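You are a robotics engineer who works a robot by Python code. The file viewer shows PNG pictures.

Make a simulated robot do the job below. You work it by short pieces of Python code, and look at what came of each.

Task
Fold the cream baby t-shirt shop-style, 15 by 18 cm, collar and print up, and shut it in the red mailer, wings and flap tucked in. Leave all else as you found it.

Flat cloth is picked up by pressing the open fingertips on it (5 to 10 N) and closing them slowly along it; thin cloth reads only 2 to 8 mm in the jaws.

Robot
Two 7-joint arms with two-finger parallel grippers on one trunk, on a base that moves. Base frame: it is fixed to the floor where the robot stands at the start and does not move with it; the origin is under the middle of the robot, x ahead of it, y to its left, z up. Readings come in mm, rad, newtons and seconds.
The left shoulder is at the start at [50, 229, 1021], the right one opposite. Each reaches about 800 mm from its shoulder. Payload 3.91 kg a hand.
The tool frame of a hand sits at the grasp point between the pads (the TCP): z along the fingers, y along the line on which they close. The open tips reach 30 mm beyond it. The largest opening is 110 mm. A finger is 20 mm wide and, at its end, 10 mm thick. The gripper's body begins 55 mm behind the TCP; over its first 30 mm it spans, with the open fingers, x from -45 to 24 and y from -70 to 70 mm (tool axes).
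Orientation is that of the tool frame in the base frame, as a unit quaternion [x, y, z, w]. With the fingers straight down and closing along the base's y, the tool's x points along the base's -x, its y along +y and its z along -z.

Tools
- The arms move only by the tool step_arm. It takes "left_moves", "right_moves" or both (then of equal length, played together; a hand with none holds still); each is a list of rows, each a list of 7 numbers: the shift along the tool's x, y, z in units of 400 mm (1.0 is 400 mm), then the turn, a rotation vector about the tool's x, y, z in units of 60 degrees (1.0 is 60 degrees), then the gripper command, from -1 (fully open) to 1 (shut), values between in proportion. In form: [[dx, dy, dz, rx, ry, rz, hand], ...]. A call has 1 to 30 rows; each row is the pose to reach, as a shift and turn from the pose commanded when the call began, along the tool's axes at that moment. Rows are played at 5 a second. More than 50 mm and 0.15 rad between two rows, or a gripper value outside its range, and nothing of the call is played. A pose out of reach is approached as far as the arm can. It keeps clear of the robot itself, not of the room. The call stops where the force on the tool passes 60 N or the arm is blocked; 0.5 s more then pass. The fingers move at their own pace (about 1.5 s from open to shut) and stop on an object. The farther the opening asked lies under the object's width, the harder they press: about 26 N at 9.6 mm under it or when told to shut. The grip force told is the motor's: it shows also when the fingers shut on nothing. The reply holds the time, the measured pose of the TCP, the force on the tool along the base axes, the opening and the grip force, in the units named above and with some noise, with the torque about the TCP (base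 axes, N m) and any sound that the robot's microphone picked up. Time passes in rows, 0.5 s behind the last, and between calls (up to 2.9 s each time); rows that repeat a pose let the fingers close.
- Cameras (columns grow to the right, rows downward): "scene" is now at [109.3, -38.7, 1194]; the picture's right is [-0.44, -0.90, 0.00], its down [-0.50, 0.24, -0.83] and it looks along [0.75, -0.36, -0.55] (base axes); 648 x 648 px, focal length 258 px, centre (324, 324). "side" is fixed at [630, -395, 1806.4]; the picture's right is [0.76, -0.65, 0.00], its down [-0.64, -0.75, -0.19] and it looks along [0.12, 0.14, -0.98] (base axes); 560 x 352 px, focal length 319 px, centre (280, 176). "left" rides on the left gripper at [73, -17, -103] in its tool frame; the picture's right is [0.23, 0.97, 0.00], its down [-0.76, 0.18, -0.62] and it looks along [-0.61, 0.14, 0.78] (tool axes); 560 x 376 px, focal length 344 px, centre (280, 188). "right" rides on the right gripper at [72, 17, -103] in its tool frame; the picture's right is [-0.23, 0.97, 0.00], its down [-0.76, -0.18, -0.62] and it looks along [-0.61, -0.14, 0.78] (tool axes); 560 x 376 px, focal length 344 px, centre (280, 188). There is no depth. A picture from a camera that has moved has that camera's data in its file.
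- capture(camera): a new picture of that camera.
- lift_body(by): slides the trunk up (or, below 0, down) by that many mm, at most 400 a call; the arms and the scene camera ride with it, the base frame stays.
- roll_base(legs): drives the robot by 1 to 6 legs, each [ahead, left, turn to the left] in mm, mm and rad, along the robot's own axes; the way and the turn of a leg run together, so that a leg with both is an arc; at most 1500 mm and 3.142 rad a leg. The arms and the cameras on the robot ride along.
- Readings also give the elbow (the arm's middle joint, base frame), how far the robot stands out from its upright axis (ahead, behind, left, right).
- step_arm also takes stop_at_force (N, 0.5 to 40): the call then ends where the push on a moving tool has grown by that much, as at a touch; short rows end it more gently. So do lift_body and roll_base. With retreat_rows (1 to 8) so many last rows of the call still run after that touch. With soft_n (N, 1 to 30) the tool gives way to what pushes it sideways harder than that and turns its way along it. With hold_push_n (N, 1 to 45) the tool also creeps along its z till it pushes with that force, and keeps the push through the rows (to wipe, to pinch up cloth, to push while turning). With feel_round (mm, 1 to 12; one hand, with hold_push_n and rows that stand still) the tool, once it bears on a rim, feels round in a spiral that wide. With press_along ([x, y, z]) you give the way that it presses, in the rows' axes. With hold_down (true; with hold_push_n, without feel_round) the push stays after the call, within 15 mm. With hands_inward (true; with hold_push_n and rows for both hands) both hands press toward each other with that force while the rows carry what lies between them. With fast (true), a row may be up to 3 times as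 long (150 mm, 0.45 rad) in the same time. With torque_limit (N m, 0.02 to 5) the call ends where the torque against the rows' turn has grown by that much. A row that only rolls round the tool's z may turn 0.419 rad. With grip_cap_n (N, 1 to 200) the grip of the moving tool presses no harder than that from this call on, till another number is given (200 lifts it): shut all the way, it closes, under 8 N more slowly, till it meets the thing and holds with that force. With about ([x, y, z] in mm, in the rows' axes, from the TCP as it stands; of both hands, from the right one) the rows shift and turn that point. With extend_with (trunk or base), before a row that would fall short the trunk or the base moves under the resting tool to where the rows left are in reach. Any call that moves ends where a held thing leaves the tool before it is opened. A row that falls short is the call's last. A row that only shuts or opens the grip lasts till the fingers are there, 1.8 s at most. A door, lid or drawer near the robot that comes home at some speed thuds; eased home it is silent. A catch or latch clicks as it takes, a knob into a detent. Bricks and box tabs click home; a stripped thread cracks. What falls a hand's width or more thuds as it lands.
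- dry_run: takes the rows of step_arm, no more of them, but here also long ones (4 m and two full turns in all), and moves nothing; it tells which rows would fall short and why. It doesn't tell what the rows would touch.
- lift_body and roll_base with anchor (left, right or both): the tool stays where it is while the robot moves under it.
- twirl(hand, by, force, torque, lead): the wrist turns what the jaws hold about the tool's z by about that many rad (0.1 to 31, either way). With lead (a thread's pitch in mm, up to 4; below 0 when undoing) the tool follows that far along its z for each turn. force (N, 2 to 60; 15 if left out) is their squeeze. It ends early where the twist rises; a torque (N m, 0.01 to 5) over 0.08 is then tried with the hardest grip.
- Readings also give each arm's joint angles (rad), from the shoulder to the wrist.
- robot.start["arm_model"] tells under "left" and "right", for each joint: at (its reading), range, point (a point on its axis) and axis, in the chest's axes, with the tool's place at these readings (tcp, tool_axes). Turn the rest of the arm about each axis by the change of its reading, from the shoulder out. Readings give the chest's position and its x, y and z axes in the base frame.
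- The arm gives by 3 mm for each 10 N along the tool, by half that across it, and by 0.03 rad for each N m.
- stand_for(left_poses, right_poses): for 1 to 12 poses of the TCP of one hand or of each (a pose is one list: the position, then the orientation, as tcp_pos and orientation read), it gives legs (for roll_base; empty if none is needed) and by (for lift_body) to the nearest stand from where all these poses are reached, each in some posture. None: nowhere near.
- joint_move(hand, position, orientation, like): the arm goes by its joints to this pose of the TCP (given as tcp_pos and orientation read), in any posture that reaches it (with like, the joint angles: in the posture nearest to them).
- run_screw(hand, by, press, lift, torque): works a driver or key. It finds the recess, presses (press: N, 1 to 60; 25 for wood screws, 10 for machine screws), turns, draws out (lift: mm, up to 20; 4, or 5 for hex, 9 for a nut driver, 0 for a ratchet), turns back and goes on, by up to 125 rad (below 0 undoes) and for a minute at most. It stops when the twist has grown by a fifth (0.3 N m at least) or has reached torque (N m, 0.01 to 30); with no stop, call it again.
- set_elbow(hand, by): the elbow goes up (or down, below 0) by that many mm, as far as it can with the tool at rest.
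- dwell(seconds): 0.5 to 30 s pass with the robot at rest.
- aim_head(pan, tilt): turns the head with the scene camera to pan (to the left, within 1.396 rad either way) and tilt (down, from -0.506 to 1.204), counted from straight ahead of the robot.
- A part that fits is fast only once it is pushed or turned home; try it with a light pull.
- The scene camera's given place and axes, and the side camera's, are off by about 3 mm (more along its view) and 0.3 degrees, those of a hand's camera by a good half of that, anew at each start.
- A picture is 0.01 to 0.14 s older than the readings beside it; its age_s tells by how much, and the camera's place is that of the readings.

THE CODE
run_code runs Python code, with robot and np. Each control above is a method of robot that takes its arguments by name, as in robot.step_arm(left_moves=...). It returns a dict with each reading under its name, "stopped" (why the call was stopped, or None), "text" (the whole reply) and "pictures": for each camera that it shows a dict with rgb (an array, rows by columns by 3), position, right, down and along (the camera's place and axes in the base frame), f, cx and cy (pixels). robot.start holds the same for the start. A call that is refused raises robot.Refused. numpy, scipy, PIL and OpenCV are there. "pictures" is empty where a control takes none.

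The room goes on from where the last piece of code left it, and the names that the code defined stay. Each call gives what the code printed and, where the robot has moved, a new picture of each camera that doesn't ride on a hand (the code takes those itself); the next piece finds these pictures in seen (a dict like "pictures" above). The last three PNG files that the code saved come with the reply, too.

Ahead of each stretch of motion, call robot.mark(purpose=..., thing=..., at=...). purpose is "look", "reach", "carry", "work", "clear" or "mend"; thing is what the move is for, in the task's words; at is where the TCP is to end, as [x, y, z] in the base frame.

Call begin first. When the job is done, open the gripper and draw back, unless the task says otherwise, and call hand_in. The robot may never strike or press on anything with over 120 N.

Request:
begin()

```text
The code runs in /workdir/runs/start0.
time: 0.0
left_tcp_pos: [416.2, -6.8, 983.9]
left_orientation: [-0.001, 1.0, 0.002, -0.004]
left_ft_force: [0.0, 0.0, 0.0]
left_moment: [0.0, 0.0, 0.0]
left_finger_gap: 109.8
left_finger_force: 0.2
left_joint angles: [1.911, 0.225, -1.504, 1.555, 1.909, -1.717, 1.368]
left_elbow: [338.9, 279.0, 1125.0]
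right_tcp_pos: [344.6, -377.4, 949.2]
right_orientation: [0.0, 1.0, 0.003, 0.004]
right_ft_force: [0.0, 0.0, 0.0]
right_moment: [0.0, 0.0, 0.0]
right_finger_gap: 109.8
right_finger_force: 0.1
right_joint angles: [-0.051, 1.944, 0.236, 2.058, 1.983, -1.538, 0.538]
right_elbow: [75.1, -516.0, 1138.1]
trunk travel left (down, up): [-241.0, 262.0]
robot x, y, heading: [-3.6, -3.2, 0.001]
stands out: [460.0, 300.0, 330.0, 590.0]
chest position: [-0.0, -0.1, 1021.3]
chest axes: [[1.0, 0.0, 0.0], [0.0, 1.0, 0.0], [0.0, 0.0, 1.0]]
head pan, tilt: [-0.45, 0.583]
at 0 s; pictures: scene, side
```

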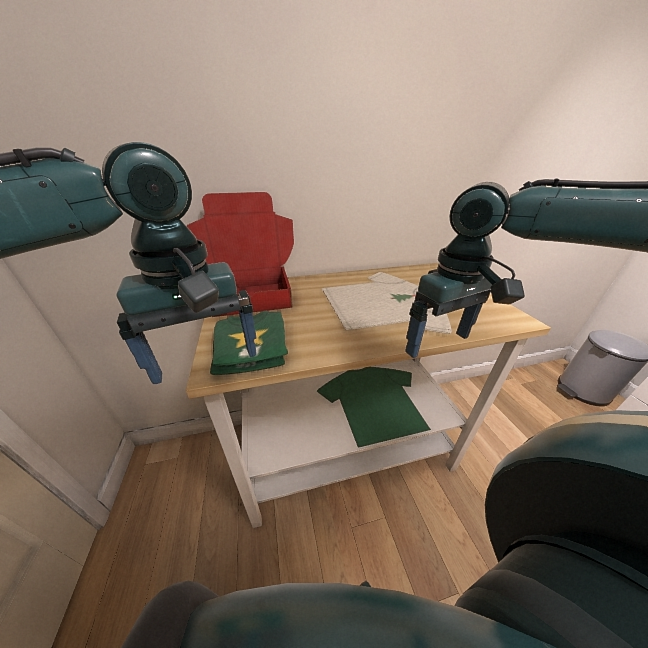

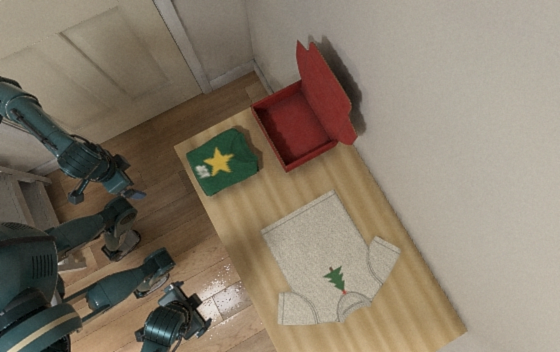

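```python
from PIL import Image
import cv2, json
print(robot.start.keys())
for k,v in robot.start.items():
    if k not in ('pictures','text'):
        print(k, v)
P0=robot.start['pictures']
for c,p in P0.items():
    print(c,{k:v for k,v in p.items() if k!='rgb'})
def up(p,box=None,s=3,name='a.png'):
    im=Image.fromarray(np.asarray(p['rgb']).astype(np.uint8))
    if box: im=im.crop(box)
    im=im.resize((int(im.width*s),int(im.height*s)),Image.BICUBIC)
    im.save(name)
up(P0['side'],(160,20,480,352),4,'side0.png')
up(P0['scene'],(170,170,570,470),3.5,'scene0.png')
```

```text
dict_keys(['stopped', 'text', 'time', 'left_tcp_pos', 'left_orientation', 'left_ft_force', 'left_moment', 'left_finger_gap', 'left_finger_force', 'left_joint angles', 'left_elbow', 'right_tcp_pos', 'right_orientation', 'right_ft_force', 'right_moment', 'right_finger_gap', 'right_finger_force', 'right_joint angles', 'right_elbow', 'trunk travel left (down, up)', 'robot x, y, heading', 'stands out', 'chest position', 'chest axes', 'head pan, tilt', 'pictures', 'arm_model'])
stopped None
time 0.0
left_tcp_pos [416.2, -6.8, 983.9]
left_orientation [-0.001, 1.0, 0.002, -0.004]
left_ft_force [0.0, 0.0, 0.0]
left_moment [0.0, 0.0, 0.0]
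left_finger_gap 109.8
left_finger_force 0.2
left_joint angles [1.911, 0.225, -1.504, 1.555, 1.909, -1.717, 1.368]
left_elbow [338.9, 279.0, 1125.0]
right_tcp_pos [344.6, -377.4, 949.2]
right_orientation [0.0, 1.0, 0.003, 0.004]
right_ft_force [0.0, 0.0, 0.0]
right_moment [0.0, 0.0, 0.0]
right_finger_gap 109.8
right_finger_force 0.1
right_joint angles [-0.051, 1.944, 0.236, 2.058, 1.983, -1.538, 0.538]
right_elbow [75.1, -516.0, 1138.1]
trunk travel left (down, up) [-241.0, 262.0]
robot x, y, heading [-3.6, -3.2, 0.001]
stands out [460.0, 300.0, 330.0, 590.0]
chest position [-0.0, -0.1, 1021.3]
chest axes [[1.0, 0.0, 0.0], [0.0, 1.0, 0.0], [0.0, 0.0, 1.0]]
head pan, tilt [-0.45, 0.583]
arm_model {'left': {'at': [1.91079, 0.22462, -1.50447, 1.55544, 1.90869, -1.71723, 1.36851], 'range': [[-1.15192, 2.96706], [-0.40143, 2.56563], [-2.56563, 2.56563], [0.03491, 2.51327], [-2.86234, 2.86234], [-2.00713, 2.00713], [-3.00197, 3.00197]], 'point': [[50.0, 164.6, 0.0], [50.0, 229.0, 0.0], [135.5, 249.7, 30.2], [338.7, 278.6, 103.5], [376.3, 190.3, 123.6], [417.5, -7.4, 152.5], [417.1, -7.2, 97.5]], 'axis': [[0.0, -1.0, 0.0], [-0.3335, 0.0, 0.9428], [-0.9191, -0.2228, -0.3251], [0.3467, -0.0646, -0.9358], [-0.2016, 0.9692, -0.1416], [-0.9792, -0.2029, 0.0056], [0.0064, -0.0032, 1.0]], 'slides': [False, False, False, False, False, False, False], 'tcp': [416.3, -6.8, -37.5], 'tool_axes': [[-1.0, -0.002, 0.0063], [-0.002, 1.0, 0.0032], [-0.0064, 0.0032, -1.0]]}, 'right': {'at': [-0.05131, 1.94517, 0.23614, 2.05722, 1.98287, -1.53833, 0.53686], 'range': [[-1.15192, 2.96706], [-0.40143, 2.56563], [-2.56563, 2.56563], [0.03491, 2.51327], [-2.86234, 2.86234], [-2.00713, 2.00713], [-3.00197, 3.00197]], 'point': [[50.0, -164.6, 0.0], [50.0, -229.0, 0.0], [51.7, -315.6, 34.0], [75.5, -515.8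, 116.5], [167.5, -482.5, 122.4], [342.8, -378.3, 117.8], [343.3, -378.0, 62.8]], 'axis': [[0.0, -1.0, 0.0], [-0.9987, 0.0, 0.0513], [0.0188, -0.9308, 0.3651], [-0.1873, 0.3555, 0.9157], [0.8595, 0.5107, -0.0225], [0.5108, -0.8597, 0.0008], [0.0091, 0.0044, -0.9999]], 'slides': [False, False, False, False, False, False, False], 'tcp': [344.5, -377.4, -72.2], 'tool_axes': [[-1.0, 0.0007, -0.0091], [0.0006, 1.0, 0.0044], [0.0091, 0.0044, -0.9999]]}}
scene {'position': array([ 109.3,  -38.7, 1194. ]), 'right': array([-0.4351, -0.9004,  0.    ]), 'down': array([-0.4954,  0.2394, -0.835 ]), 'along': array([ 0.7518, -0.3633, -0.5502]), 'f': 258.0, 'cx': 324.0, 'cy': 324.0, 'age_s': 0.029}
right {'position': array([ 270.1, -360. , 1051.1]), 'right': array([0.226 , 0.9741, 0.007 ]), 'down': array([ 0.7567, -0.18  ,  0.6285]), 'along': array([ 0.6135, -0.1367, -0.7778]), 'f': 343.6, 'cx': 280.0, 'cy': 188.0, 'age_s': 0.028}
left {'position': array([ 344.5,  -23.8, 1087.7]), 'right': array([-0.2309,  0.973 ,  0.0056]), 'down': array([0.7653, 0.1781, 0.6185]), 'along': array([ 0.6008,  0.147 , -0.7857]), 'f': 343.6, 'cx': 280.0, 'cy': 188.0, 'age_s': 0.023}
side {'position': array([ 630. , -395. , 1806.4]), 'right': array([ 0.7587, -0.6515,  0.    ]), 'down': array([-0.6401, -0.7454, -0.1862]), 'along': array([ 0.1213,  0.1412, -0.9825]), 'f': 318.7, 'cx': 280.0, 'cy': 176.0, 'age_s': 0.048}
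at 0 s; pictures: side0.png, scene0.png
```

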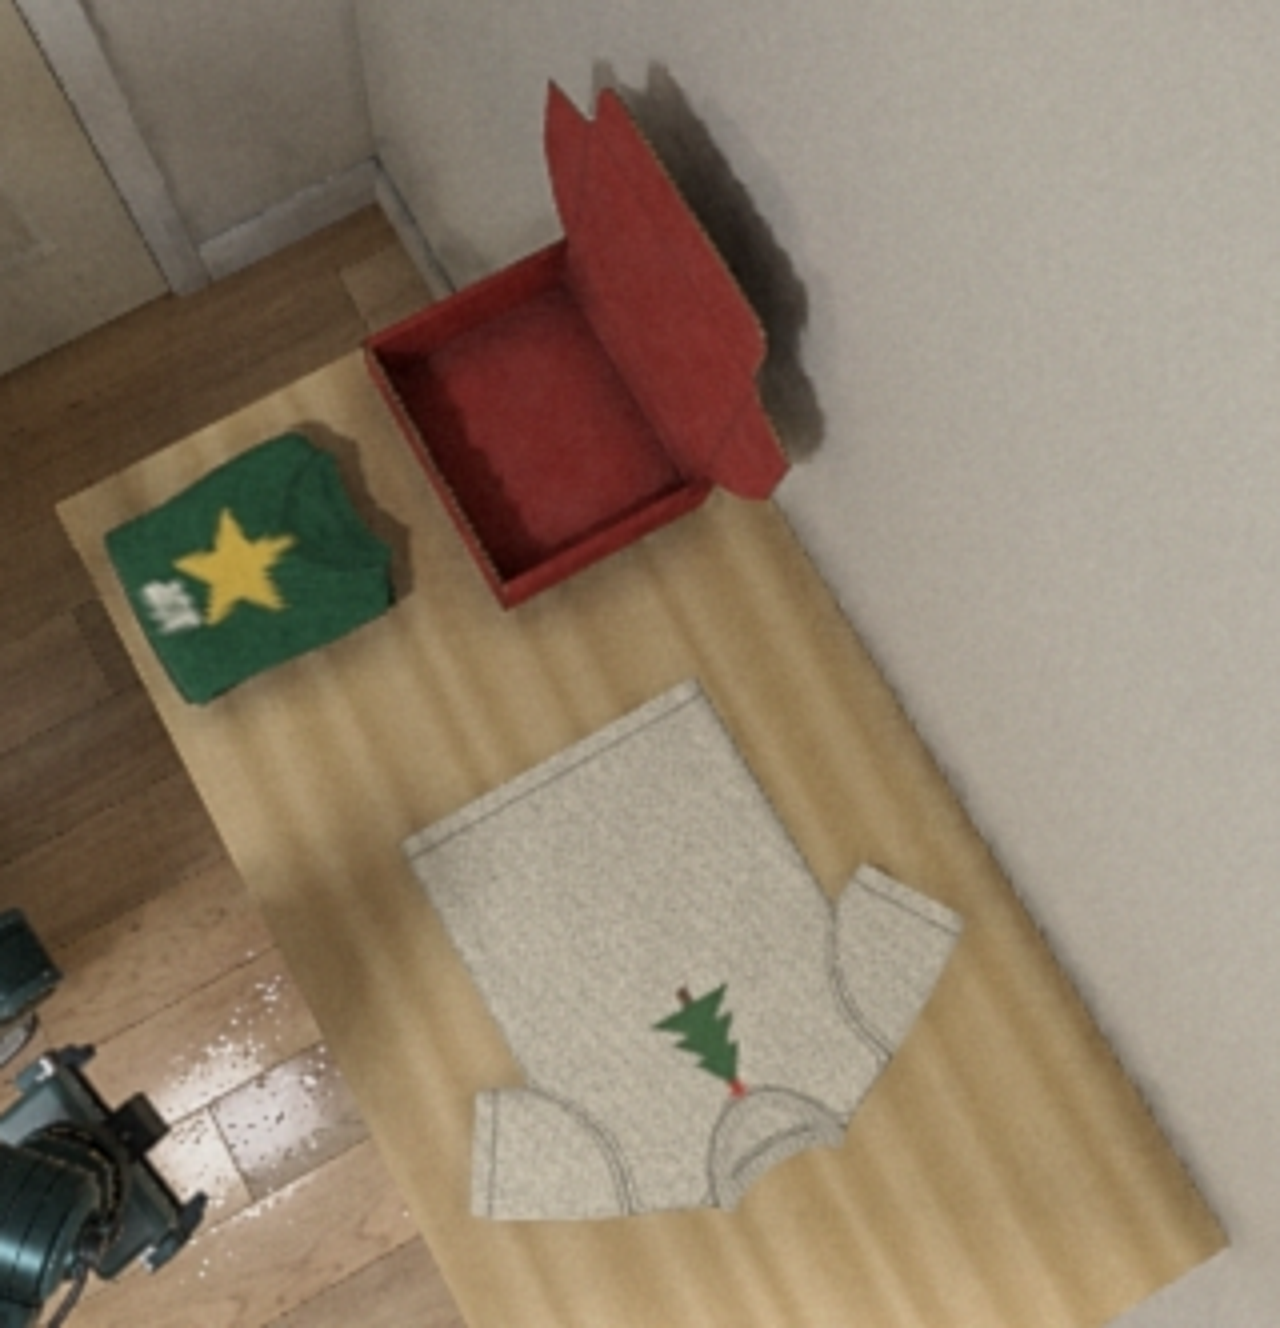

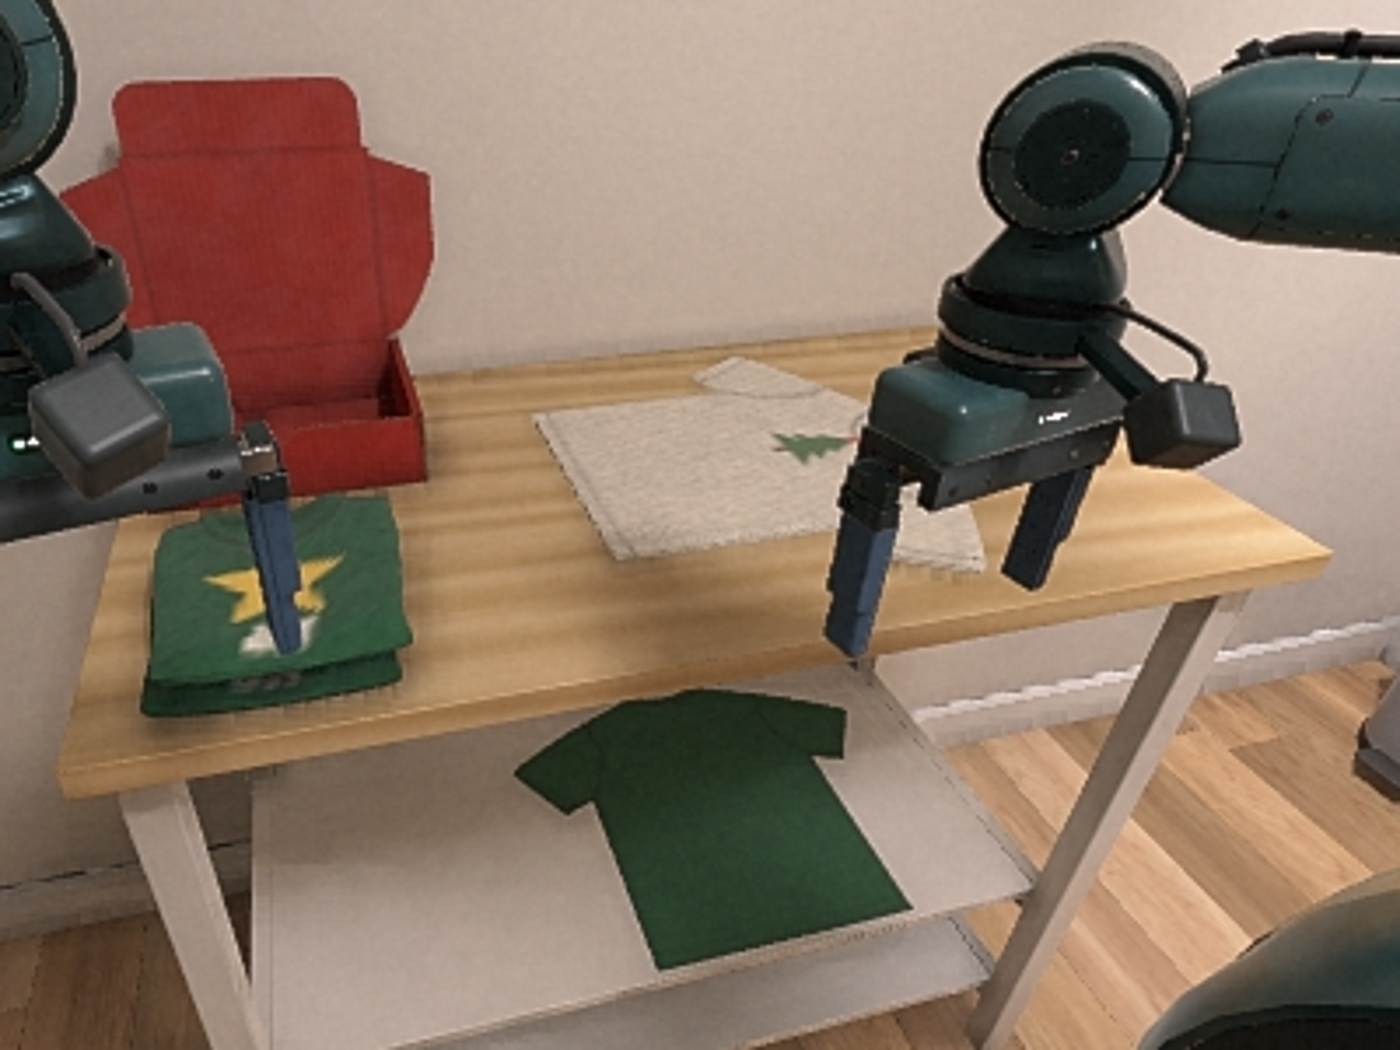

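```python
up(P0['left'],None,2.2,'l0.png')
up(P0['right'],None,2.2,'r0.png')
print(robot.start['text'])
```

```text
time: 0.0
left_tcp_pos: [416.2, -6.8, 983.9]
left_orientation: [-0.001, 1.0, 0.002, -0.004]
left_ft_force: [0.0, 0.0, 0.0]
left_moment: [0.0, 0.0, 0.0]
left_finger_gap: 109.8
left_finger_force: 0.2
left_joint angles: [1.911, 0.225, -1.504, 1.555, 1.909, -1.717, 1.368]
left_elbow: [338.9, 279.0, 1125.0]
right_tcp_pos: [344.6, -377.4, 949.2]
right_orientation: [0.0, 1.0, 0.003, 0.004]
right_ft_force: [0.0, 0.0, 0.0]
right_moment: [0.0, 0.0, 0.0]
right_finger_gap: 109.8
right_finger_force: 0.1
right_joint angles: [-0.051, 1.944, 0.236, 2.058, 1.983, -1.538, 0.538]
right_elbow: [75.1, -516.0, 1138.1]
trunk travel left (down, up): [-241.0, 262.0]
robot x, y, heading: [-3.6, -3.2, 0.001]
stands out: [460.0, 300.0, 330.0, 590.0]
chest position: [-0.0, -0.1, 1021.3]
chest axes: [[1.0, 0.0, 0.0], [0.0, 1.0, 0.0], [0.0, 0.0, 1.0]]
head pan, tilt: [-0.45, 0.583]
at 0 s; pictures: l0.png, r0.png
```

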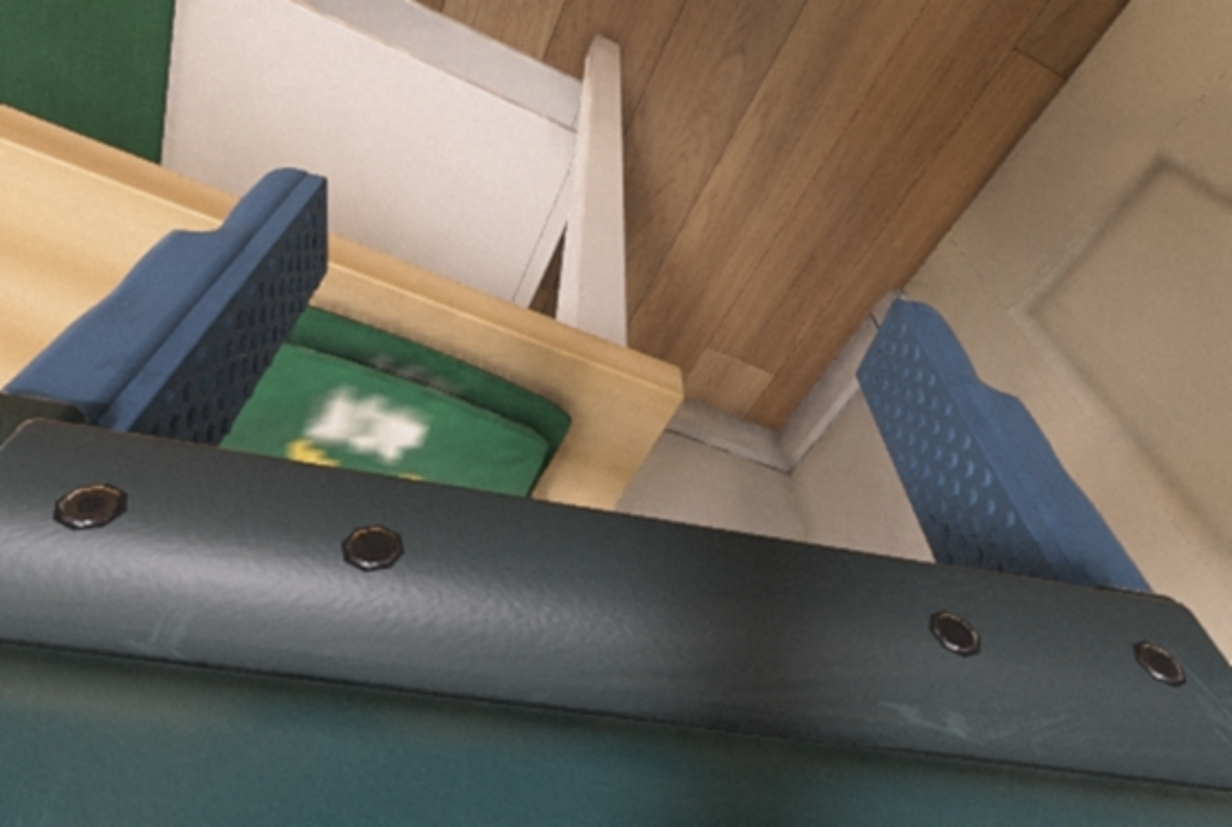

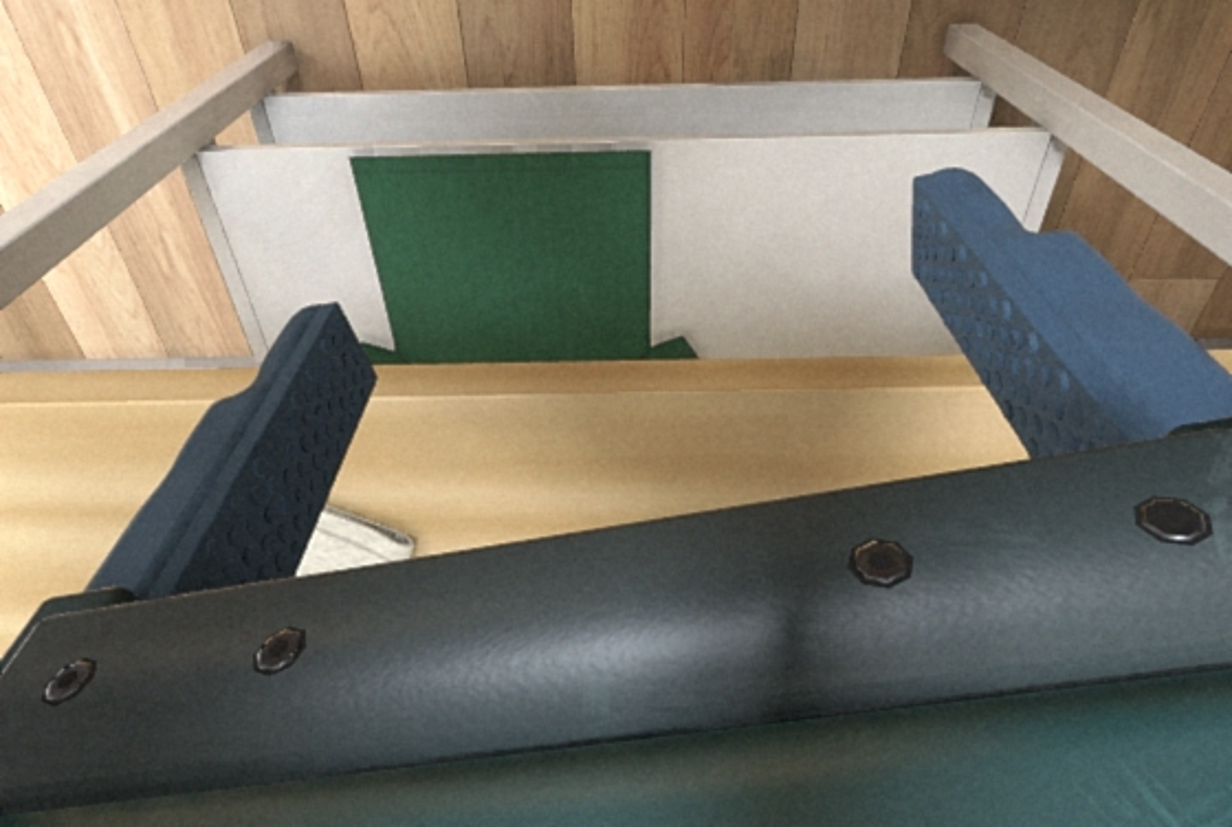

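```python
np.set_printoptions(precision=1,suppress=True,linewidth=150)
def ray(p,u,v):
    d=np.array(p['along'])+(u-p['cx'])/p['f']*np.array(p['right'])+(v-p['cy'])/p['f']*np.array(p['down'])
    return np.array(p['position'],float),d/np.linalg.norm(d)
def tri(*obs):
    A=np.zeros((3,3));b=np.zeros(3);R=[]
    for p,u,v in obs:
        o,d=ray(p,u,v);M=np.eye(3)-np.outer(d,d);A+=M;b+=M@o;R.append((o,M))
    x=np.linalg.solve(A,b)
    return x,[round(float(np.linalg.norm(M@(x-o))),1) for o,M in R]
def onz(p,u,v,z):
    o,d=ray(p,u,v);return o+d*(z-o[2])/d[2]
def proj(p,X):
    d=np.array(X,float)-np.array(p['position']);w=d@np.array(p['along'])
    return np.array([p['cx']+p['f']*(d@np.array(p['right']))/w,p['cy']+p['f']*(d@np.array(p['down']))/w])
S=lambda u,v:(P0['side'],160+u/4,20+v/4)
C=lambda u,v:(P0['scene'],170+u/3.5,170+v/3.5)
pts={'table FL':(S(57,506),C(60,768)),
'hem far':(S(696,679),C(533,416)),'hem near':(S(403,848),C(617,560)),
'far cuff low':(S(864,863),C(694,379)),'far cuff up':(S(963,918),C(736,358)),
'near cuff up':(S(473,1218),C(985,571)),'tree trunk':(S(682,990),C(772,448)),
'box FR top':(S(503,583),C(418,417)),'box FR bot':(S(507,609),C(427,481)),
'box BR top':(S(708,484),C(398,338)),
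'wingR top':(S(790,465),C(429,174)),
'lid R top':(S(753,380),C(366,148)),
'lid L top':(S(592,122),C(121,156)),
}
for k,v in pts.items(): print(k,*tri(*v))
```

```text
table FL [555.6  51.8 796.8] [0.8, 0.8]
hem far [ 857.3 -395.1  796.4] [1.5, 1.5]
hem near [ 594.9 -343.2  799. ] [3.0, 3.0]
far cuff low [ 857.5 -587.3  800.4] [0.4, 0.4]
far cuff up [ 887.4 -666.1  799.7] [1.7, 1.7]
near cuff up [ 461.2 -584.2  800. ] [2.1, 2.1]
tree trunk [ 688.  -563.2  801.8] [3.2, 3.2]
box FR top [ 780.2 -247.6  860. ] [1.4, 1.4]
box FR bot [ 779.8 -253.6  796. ] [1.1, 1.1]
box BR top [ 951.1 -289.6  863.8] [1.1, 1.1]
wingR top [ 948.  -331.9 1016.3] [0.8, 0.8]
lid R top [ 958.7 -277.7 1041.1] [0.7, 0.7]
lid L top [ 999.7  -76.7 1043.3] [1.4, 1.4]
at 0 s; pictures: none, as the robot has not moved
```

```python
ZT=798.
def ortho(p,z,c,ang,w,h,s=2.0,name='o.png',grid=50,marks=None):
    # view with 'a' axis (ahead) up and 'l' axis (left) to the left; c centre (x,y), ang = angle of a axis
    a=np.array([np.cos(ang),np.sin(ang)]);l=np.array([-np.sin(ang),np.cos(ang)])
    W,H=int(w*s),int(h*s)
    uu,vv=np.meshgrid(np.arange(W),np.arange(H))
    A=(H/2-vv)/s;L=(W/2-uu)/s
    X=np.stack([c[0]+A*a[0]+L*l[0],c[1]+A*a[1]+L*l[1],np.full(A.shape,z)],-1)-np.array(p['position'])
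    ww=X@np.array(p['along'])
    mu=p['cx']+p['f']*(X@np.array(p['right']))/ww-0.5;mv=p['cy']+p['f']*(X@np.array(p['down']))/ww-0.5
    im=cv2.remap(np.asarray(p['rgb']).astype(np.uint8),mu.astype(np.float32),mv.astype(np.float32),cv2.INTER_CUBIC)
    raw=im.copy()
    if grid:
        ov=im.copy()
        for g in range(-int(w/2//grid)*grid,int(w/2)+1,grid):
            u=int(W/2-g*s);cv2.line(ov,(u,0),(u,H),(0,80,255),1);cv2.putText(im,str(g),(u+2,12),0,0.45,(0,0,255),1);cv2.putText(ov,str(g),(u+2,12),0,0.45,(0,0,255),1)
        for g in range(-int(h/2//grid)*grid,int(h/2)+1,grid):
            v=int(H/2-g*s);cv2.line(ov,(0,v),(W,v),(0,80,255),1);cv2.putText(im,str(g),(2,v-2),0,0.45,(0,0,255),1);cv2.putText(ov,str(g),(2,v-2),0,0.45,(0,0,255),1)
        im=cv2.addWeighted(im,0.65,ov,0.35,0)
    if marks is not None:
        for m in marks: cv2.circle(im,(int(W/2-m[1]*s),int(H/2-m[0]*s)),4,(255,0,0),1)
    if name: Image.fromarray(im).save(name)
    return raw
for k,v in {'FL':S(57,506),'Fedge':S(468,1326),'BR':S(1229,1243),'Bedge':S(770,500),'Redge':S(1105,1326),'Ledge':S(365,349),
  'hemN':S(403,848),'hemF':S(696,679),'pitF':S(834,905),'pitN':S(527,1090),'cuffFl':S(864,863),'cuffFu':S(963,918),'cuffNl':S(477,1093),'cuffNu':S(473,1218),'neckF':S(840,1147),'neckN':S(730,1211),'star':S(738,1088),'trunk':S(682,990)}.items(): print(k,onz(*v,ZT))
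ortho(P0['side'],ZT,(720,-420),np.radians(-11),1100,700,1.3,'o.png');
```

```text
FL [555.6  50.4 798. ]
Fedge [ 408.5 -639.6  798. ]
BR [ 870.8 -962.2  798. ]
Bedge [1002.4 -326.5  798. ]
Redge [ 760.8 -942.1  798. ]
Ledge [834.3  -8.9 798. ]
hemN [ 593.2 -345.8  798. ]
hemF [ 856.2 -396.4  798. ]
pitF [ 818.1 -596.   798. ]
pitN [ 548.7 -544.1  798. ]
cuffFl [ 857.8 -588.1  798. ]
cuffFu [ 886.8 -667.9  798. ]
cuffNl [ 518.7 -521.2  798. ]
cuffNu [ 459.2 -586.   798. ]
neckF [ 699.5 -727.   798. ]
neckN [ 606.7 -706.3  798. ]
star [ 670.2 -646.5  798. ]
trunk [ 686.2 -566.4  798. ]
at 0 s; pictures: o.png
```

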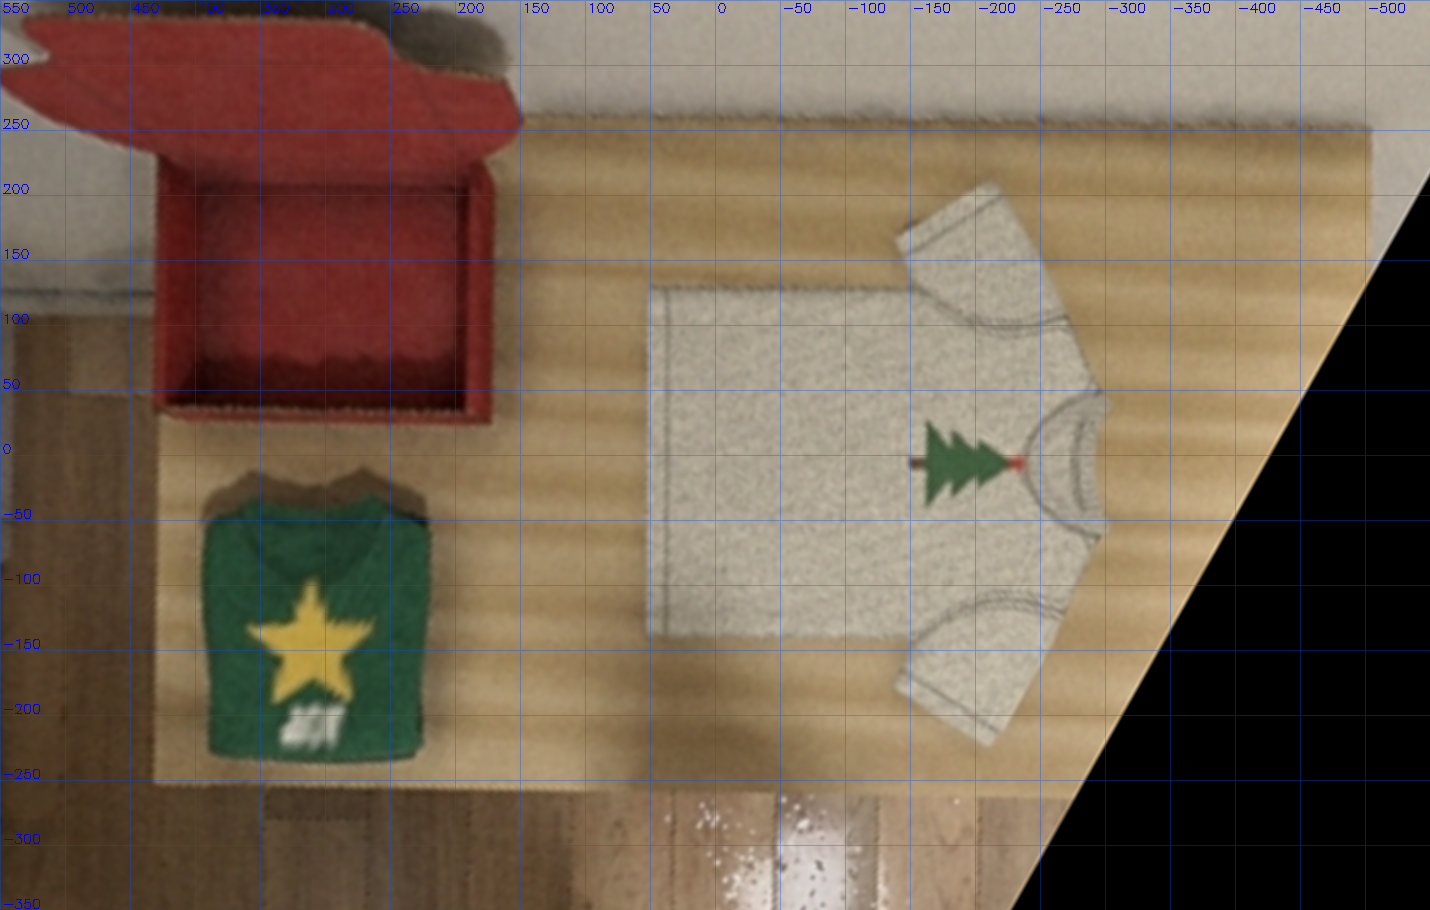

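```python
TH=np.radians(-12.03); TO=np.array([555.6,50.4])
Aax=np.array([np.cos(TH),np.sin(TH),0]);Lax=np.array([-np.sin(TH),np.cos(TH),0]);Zax=np.array([0,0,1.])
def toT(X):
    d=np.array(X,float)-np.array([TO[0],TO[1],ZT]);return np.array([d@Aax,d@Lax,d[2]])
def frT(a,l,h): return np.array([TO[0],TO[1],ZT])+a*Aax+l*Lax+h*Zax
Rr=lambda u,v:(P0['right'],u/2.2,v/2.2)
for k,v in {'g1':(C(660,968),Rr(651,151)),'g2':(C(911,908),Rr(351,157)),'shelfR':(C(1032,886),Rr(197,152)),'lowR':(C(990,980),Rr(263,97))}.items():
    x,e=tri(*v);print(k,x,e,toT(x))
print('foot R',toT(onz(P0['scene'],452,470,0)),'foot L',toT(onz(P0['scene'],256,527,0)), 'robot',toT([0,0,0]))
print('base tip',onz(P0['scene'],365,583,250),onz(P0['scene'],365,583,100))
up(P0['side'],(0,60,240,352),4.5,'a.png')
up(P0['side'],(240,30,380,180),8,'b.png')
up(P0['scene'],(170,180,310,320),8,'c.png')
```

```text
g1 [ 535.5 -381.8  315.9] [1.2, 1.2] [  70.4 -426.9 -482.1]
g2 [ 478.2 -673.   305.5] [0.0, 0.0] [  75.1 -723.6 -492.5]
shelfR [ 440.3 -820.   302.3] [0.7, 0.7] [  68.6 -875.3 -495.7]
lowR [ 441.3 -825.7  110.1] [1.1, 1.1] [  70.8 -880.7 -687.9]
foot R [  38.1 -888.2 -798. ] foot L [  30.3  -21.6 -798. ] robot [-532.9 -165.1 -798. ]
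base tip [ 235.3 -219.6  250. ] [ 255.3 -248.3  100. ]
at 0 s; pictures: a.png, b.png, c.png
```

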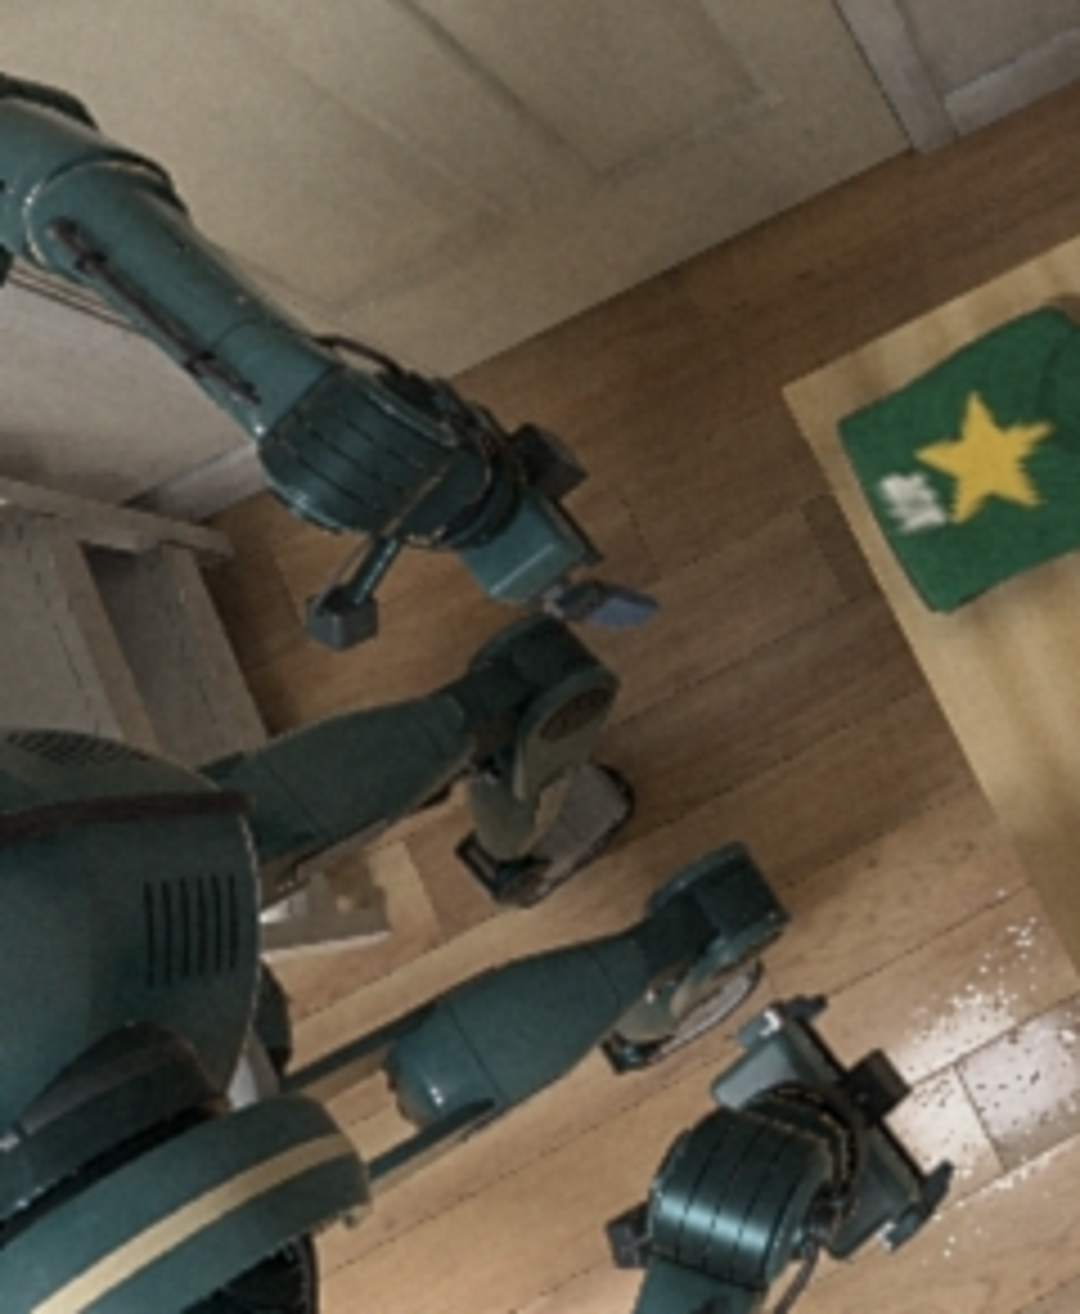

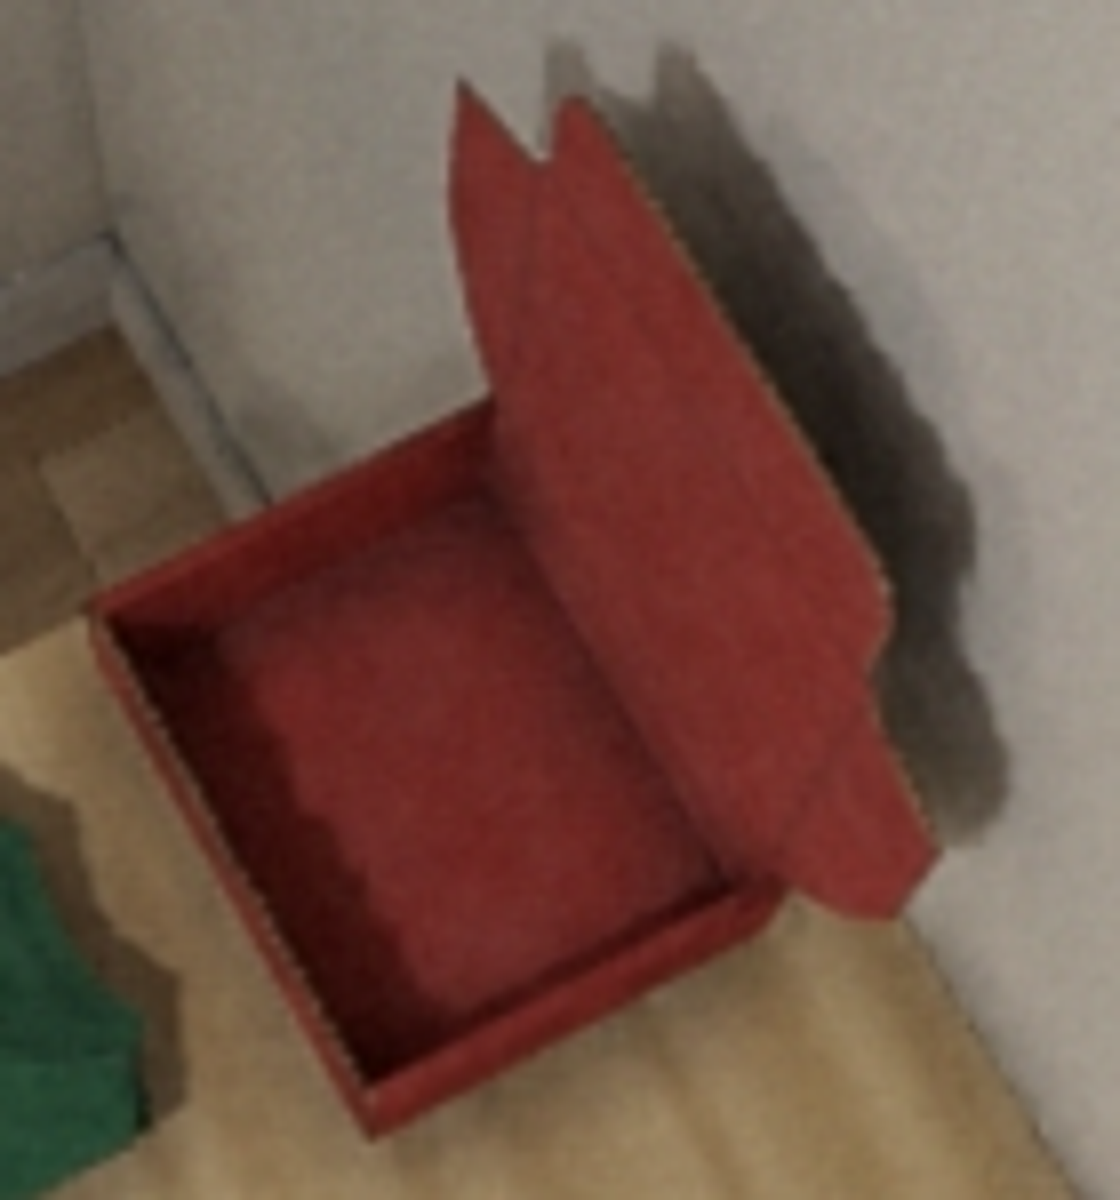

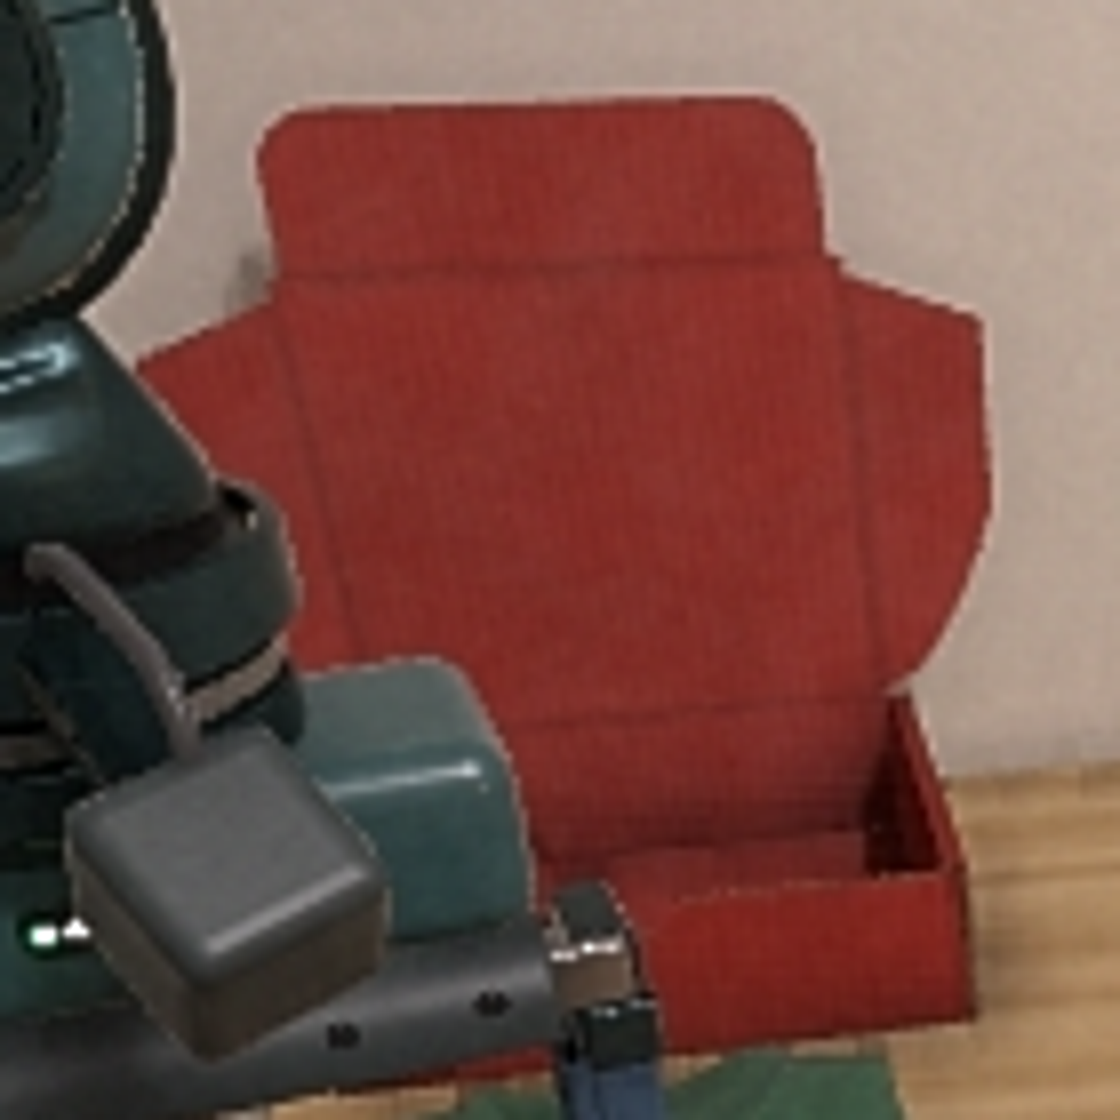

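```python
for z in (250,350,450,550): print(z,onz(P0['side'],136,213,z),onz(P0['side'],175.5,262,z))
print('toe',onz(P0['side'],634/4.5,60+800/4.5,30),onz(P0['side'],762/4.5,60+975/4.5,30))
print(tri((P0['side'],174,262),(P0['scene'],365,584)))
S8=lambda u,v:(P0['side'],240+u/8,30+v/8)
C8=lambda u,v:(P0['scene'],170+u/8,180+v/8)
for k,v in {'FR top out':(S8(368,1102),C8(962,868)),'FR bot':(S8(372,1140),C8(976,1018)),'FR top in':(S8(366,1082),C8(940,870)),
 'BR top':(S8(780,880),C8(908,695)),'lidR':(S8(866,675),C8(838,258)),'lidL':(S8(545,160),C8(275,280)),'wingR tip':(S8(941,852),C8(983,319)),'wingR mid':(S8(893,920),C8(993,505)),
 'wingL tip':(S8(461,75),C8(135,364)),'flapL':(S8(580,95),C8(295,110)),'flapR':(S8(880,565),C8(765,96))}.items():
    x,e=tri(*v);print(k,toT(x),e)
for k,v in {'FL top out':S8(88,603),'FL top in':S8(108,612),'BL in':S8(495,402),'FR out':S8(368,1102),'FR in':S8(366,1082),'BR in':S8(738,880)}.items(): print(k,toT(onz(*v,ZT+62)))
for k,v in {'hemN':S(403,848),'hemF':S(696,679),'pitF':S(834,905),'pitN':S(527,1090),'cuffFl':S(864,863),'cuffFu':S(963,918),'cuffNl':S(477,1093),'cuffNu':S(473,1218),'neckF':S(840,1147),'neckN':S(730,1211),'star':S(738,1088),'BR':S(1229,1243)}.items(): print(k,toT(onz(*v,ZT)))

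from scipy.spatial.transform import Rotation as Rot
from scipy.optimize import least_squares
AM=robot.start['arm_model']
def fk(h,q,full=False):
    m=AM[h];R=np.eye(3);t=np.zeros(3);pts=[]
    for i in range(7):
        p=np.array(m['point'][i]);ax=np.array(m['axis'][i]);ax=ax/np.linalg.norm(ax)
        pts.append(R@p+t)
        Ri=Rot.from_rotvec(ax*(q[i]-m['at'][i])).as_matrix()
        t=R@(p-Ri@p)+t;R=R@Ri
    P=R@np.array(m['tcp'])+t;RR=R@np.array(m['tool_axes']).T
    return (P,RR,pts) if full else (P,RR)
for h in ('left','right'):
    P,R=fk(h,AM[h]['at']);print(P,Rot.from_matrix(R).as_quat().round(3).tolist())
```

```text
250 [171.5 146.  250. ] [ 177.6 -163.4  250. ]
350 [200.9 111.2 350. ] [ 206.6 -178.3  350. ]
450 [230.4  76.5 450. ] [ 235.7 -193.2  450. ]
550 [259.9  41.7 550. ] [ 264.8 -208.   550. ]
toe [47.6 95.2 30. ] [  42.6 -169.8   30. ]
(array([ 215.6, -185.6,  406.3]), [4.0, 4.0])
FR top out [ 279.6 -248.9   64.2] [0.5, 0.5]
FR bot [ 281.5 -250.8   -0.8] [1.4, 1.4]
FR top in [ 282.9 -241.3   62.7] [0.7, 0.7]
BR top [ 461.1 -248.6   63.8] [0.2, 0.2]
lidR [ 463.1 -236.5  243.4] [0.3, 0.3]
lidL [462.3 -30.4 244.1] [1.0, 1.0]
wingR tip [ 463.5 -292.9  217.8] [0.6, 0.6]
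wingR mid [ 464.3 -293.2  142.7] [1.6, 1.6]
wingL tip [463.4  25.4 216.8] [1.1, 1.1]
flapL [460.  -48.6 301.6] [1.5, 1.5]
flapR [ 463.2 -218.8  299.8] [3.3, 3.3]
FL top out [279.9 -19.8  62. ]
FL top in [285.  -26.9  62. ]
BL in [462.7 -22.2  62. ]
FR out [ 279.7 -249.1   62. ]
FR in [ 282.8 -241.9   62. ]
BR in [ 447.4 -240.7   62. ]
hemN [ 119.4 -379.6    0. ]
hemF [ 387.2 -374.3    0. ]
pitF [ 391.4 -577.5    0. ]
pitN [ 117.1 -582.9    0. ]
cuffFl [ 428.6 -561.5    0. ]
cuffFu [ 473.6 -633.5    0. ]
cuffNl [  83.1 -566.7    0. ]
cuffNu [  38.3 -642.5    0. ]
neckF [ 302.7 -730.3    0. ]
neckN [ 207.7 -729.4    0. ]
star [ 257.3 -657.7    0. ]
BR [ 519.4 -924.7    0. ]
[416.3  -6.8 -37.5] [-0.001, 1.0, 0.002, -0.003]
[ 344.5 -377.4  -72.2] [0.0, 1.0, 0.002, 0.005]
at 0 s; pictures: none, as the robot has not moved
```

```python
print('room corner',toT(onz(P0['side'],160+378/4,20+203/4,0)),'door jamb',toT(onz(P0['side'],160+185/4,20+293/4,0)), toT(onz(P0['scene'],100,528,0)))
RT=np.stack([Aax,Lax,Zax],1)  # table -> base
def Rt(xdir,zdir=(0,0,-1)):
    z=np.array(zdir,float);z/=np.linalg.norm(z);x=np.array(xdir,float);x-=z*(x@z);x/=np.linalg.norm(x)
    return np.stack([x,np.cross(z,x),z],1)   # in table axes
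def ik(h,Pc,Rc,q0,w=0.02):
    rg=np.array(AM[h]['range']);mid=rg.mean(1);half=(rg[:,1]-rg[:,0])/2
    def f(q):
        P,R=fk(h,q)
        return np.r_[(P-Pc)/10,Rot.from_matrix(R@Rc.T).as_rotvec()*20,w*(q-q0),0.15*((q-mid)/half)**5]
    s=least_squares(f,np.clip(q0,rg[:,0]+1e-3,rg[:,1]-1e-3),bounds=(rg[:,0],rg[:,1]),max_nfev=60)
    P,R=fk(h,s.x)
    return s.x,np.linalg.norm(P-Pc),np.linalg.norm(Rot.from_matrix(R@Rc.T).as_rotvec()),np.minimum(s.x-rg[:,0],rg[:,1]-s.x).min()
RL=Rt((0,1,0));RR=Rt((0,-1,0))
def test(h,poses,base,zc,q0=None,verbose=True):
    q=np.array(AM[h]['at']) if q0 is None else q0;out=[]
    for p,R in poses:
        Pc=np.array([p[0]-base[0],p[1]-base[1],p[2]+ZT-zc])
        q,e,er,mg=ik(h,Pc,R,q);out.append((round(e,1),round(mg,2)))
        if verbose: print(h,p,np.round(q,2).tolist(),round(e,1),round(er,3),round(mg,2),'elbow',fk(h,q,True)[2][3]+[base[0],base[1],zc-ZT])
    return out
for ab in (-220,-260):
  for zc in (1120,1200,1260):
    print(ab,zc,[ (float(a),float(b)) for a,b in test('left',[((177,-392,30),RL),((120,-392,200),RL),((20,-392,325),RL),((345,-392,35),RL),((140,-392,30),RL)],(ab,-545),zc,verbose=False)],
      [ (float(a),float(b)) for a,b in test('right',[((177,-692,30),RR),((20,-692,325),RR),((345,-692,35),RR),((70,-630,30),RR),((340,-630,35),RR)],(ab,-545),zc,verbose=False)])
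```

```text
room corner [ 507.7  534.1 -798. ] door jamb [ 181.6  543.2 -798. ] [ 169.   557.9 -798. ]
-220 1120 [(0.0, 0.54), (0.0, 0.29), (0.0, 0.2), (0.0, 0.64), (0.0, 0.4)] [(16.1, 0.0), (0.0, 0.2), (69.7, 0.0), (39.6, 0.0), (95.4, 0.0)]
-220 1200 [(0.0, 0.66), (0.0, 0.27), (0.0, 0.02), (0.0, 0.73), (0.0, 0.53)] [(60.6, 0.0), (0.0, 0.03), (112.4, 0.0), (83.8, 0.0), (138.0, 0.0)]
-220 1260 [(0.0, 0.77), (0.0, 0.3), (8.4, 0.0), (0.0, 0.69), (0.0, 0.67)] [(104.8, 0.0), (7.2, 0.0), (153.0, 0.0), (126.5, 0.0), (177.5, 0.0)]
-260 1120 [(0.0, 0.64), (0.0, 0.44), (0.0, 0.3), (0.0, 0.63), (0.0, 0.55)] [(25.3, 0.0), (0.0, 0.2), (88.7, 0.0), (40.3, 0.0), (113.2, 0.0)]
-260 1200 [(0.0, 0.71), (0.0, 0.42), (0.0, 0.15), (0.0, 0.61), (0.0, 0.67)] [(69.7, 0.0), (0.0, 0.15), (131.2, 0.0), (84.6, 0.0), (155.6, 0.0)]
-260 1260 [(0.0, 0.78), (0.0, 0.44), (0.0, 0.08), (0.0, 0.3), (0.0, 0.73)] [(113.3, 0.0), (0.0, 0.08), (171.0, 0.0), (127.3, 0.0), (194.4, 0.0)]
at 0 s; pictures: none, as the robot has not moved
```

```python
rng=np.random.default_rng(0)
ab,zc=-240,1160
print('left');test('left',[((177,-392,90),RL),((177,-392,30),RL),((20,-392,325),RL),((345,-392,35),RL)],(ab,-545),zc)
sols=[]
for i in range(25):
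    rg=np.array(AM['right']['range']);q0=rg[:,0]+(rg[:,1]-rg[:,0])*rng.uniform(0.15,0.85,7)
    q,e,er,mg=ik('right',np.array([177-ab,-692+545,90+ZT-zc]),RR,q0,w=0.002)
    if e<1: sols.append((round(mg,2),np.round(q,2).tolist(),(fk('right',q,True)[2][3]).round().tolist()))
for s in sorted(sols,reverse=True): print(s)
print(robot.stand_for.__doc__)
```

```text
left
left (177, -392, 90) [1.49, 0.73, -1.74, 1.92, 1.44, -1.38, -0.37] 0.0 0.0 0.6 elbow [  53.3 -124.3  338.6]
left (177, -392, 30) [1.3, 0.71, -1.69, 1.84, 1.28, -1.35, -0.39] 0.0 0.0 0.66 elbow [  48.7 -129.8  292.2]
left (20, -392, 325) [2.27, 0.86, -1.64, 2.36, 2.22, -1.58, -0.09] 0.0 0.0 0.16 elbow [-21.9 -94.6 500.7]
left (345, -392, 35) [1.36, 0.34, -1.66, 0.98, 1.49, -1.33, -0.92] 0.0 0.0 0.68 elbow [ 101.9 -230.9  298.3]
(np.float64(0.6), [1.48, 0.71, -1.73, 1.91, 1.43, -1.39, -0.35], [296.0, -416.0, -25.0])
(np.float64(0.6), [1.48, 0.71, -1.73, 1.91, 1.43, -1.39, -0.35], [296.0, -416.0, -25.0])
(np.float64(0.6), [1.48, 0.71, -1.73, 1.91, 1.43, -1.39, -0.35], [296.0, -416.0, -25.0])
(np.float64(0.6), [1.46, 0.71, -1.71, 1.91, 1.42, -1.4, -0.36], [296.0, -417.0, -30.0])
(np.float64(0.57), [1.42, 0.72, -1.66, 1.91, 1.4, -1.44, -0.36], [294.0, -418.0, -38.0])
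(np.float64(0.24), [1.33, 0.72, -1.54, 1.91, -1.79, 1.51, 2.77], [289.0, -418.0, -59.0])
(np.float64(0.24), [1.32, 0.72, -1.54, 1.91, -1.79, 1.51, 2.77], [289.0, -418.0, -60.0])
(np.float64(0.23), [1.37, 0.72, -1.59, 1.91, -1.77, 1.48, 2.77], [291.0, -418.0, -51.0])
None
at 0 s; pictures: none, as the robot has not moved
```

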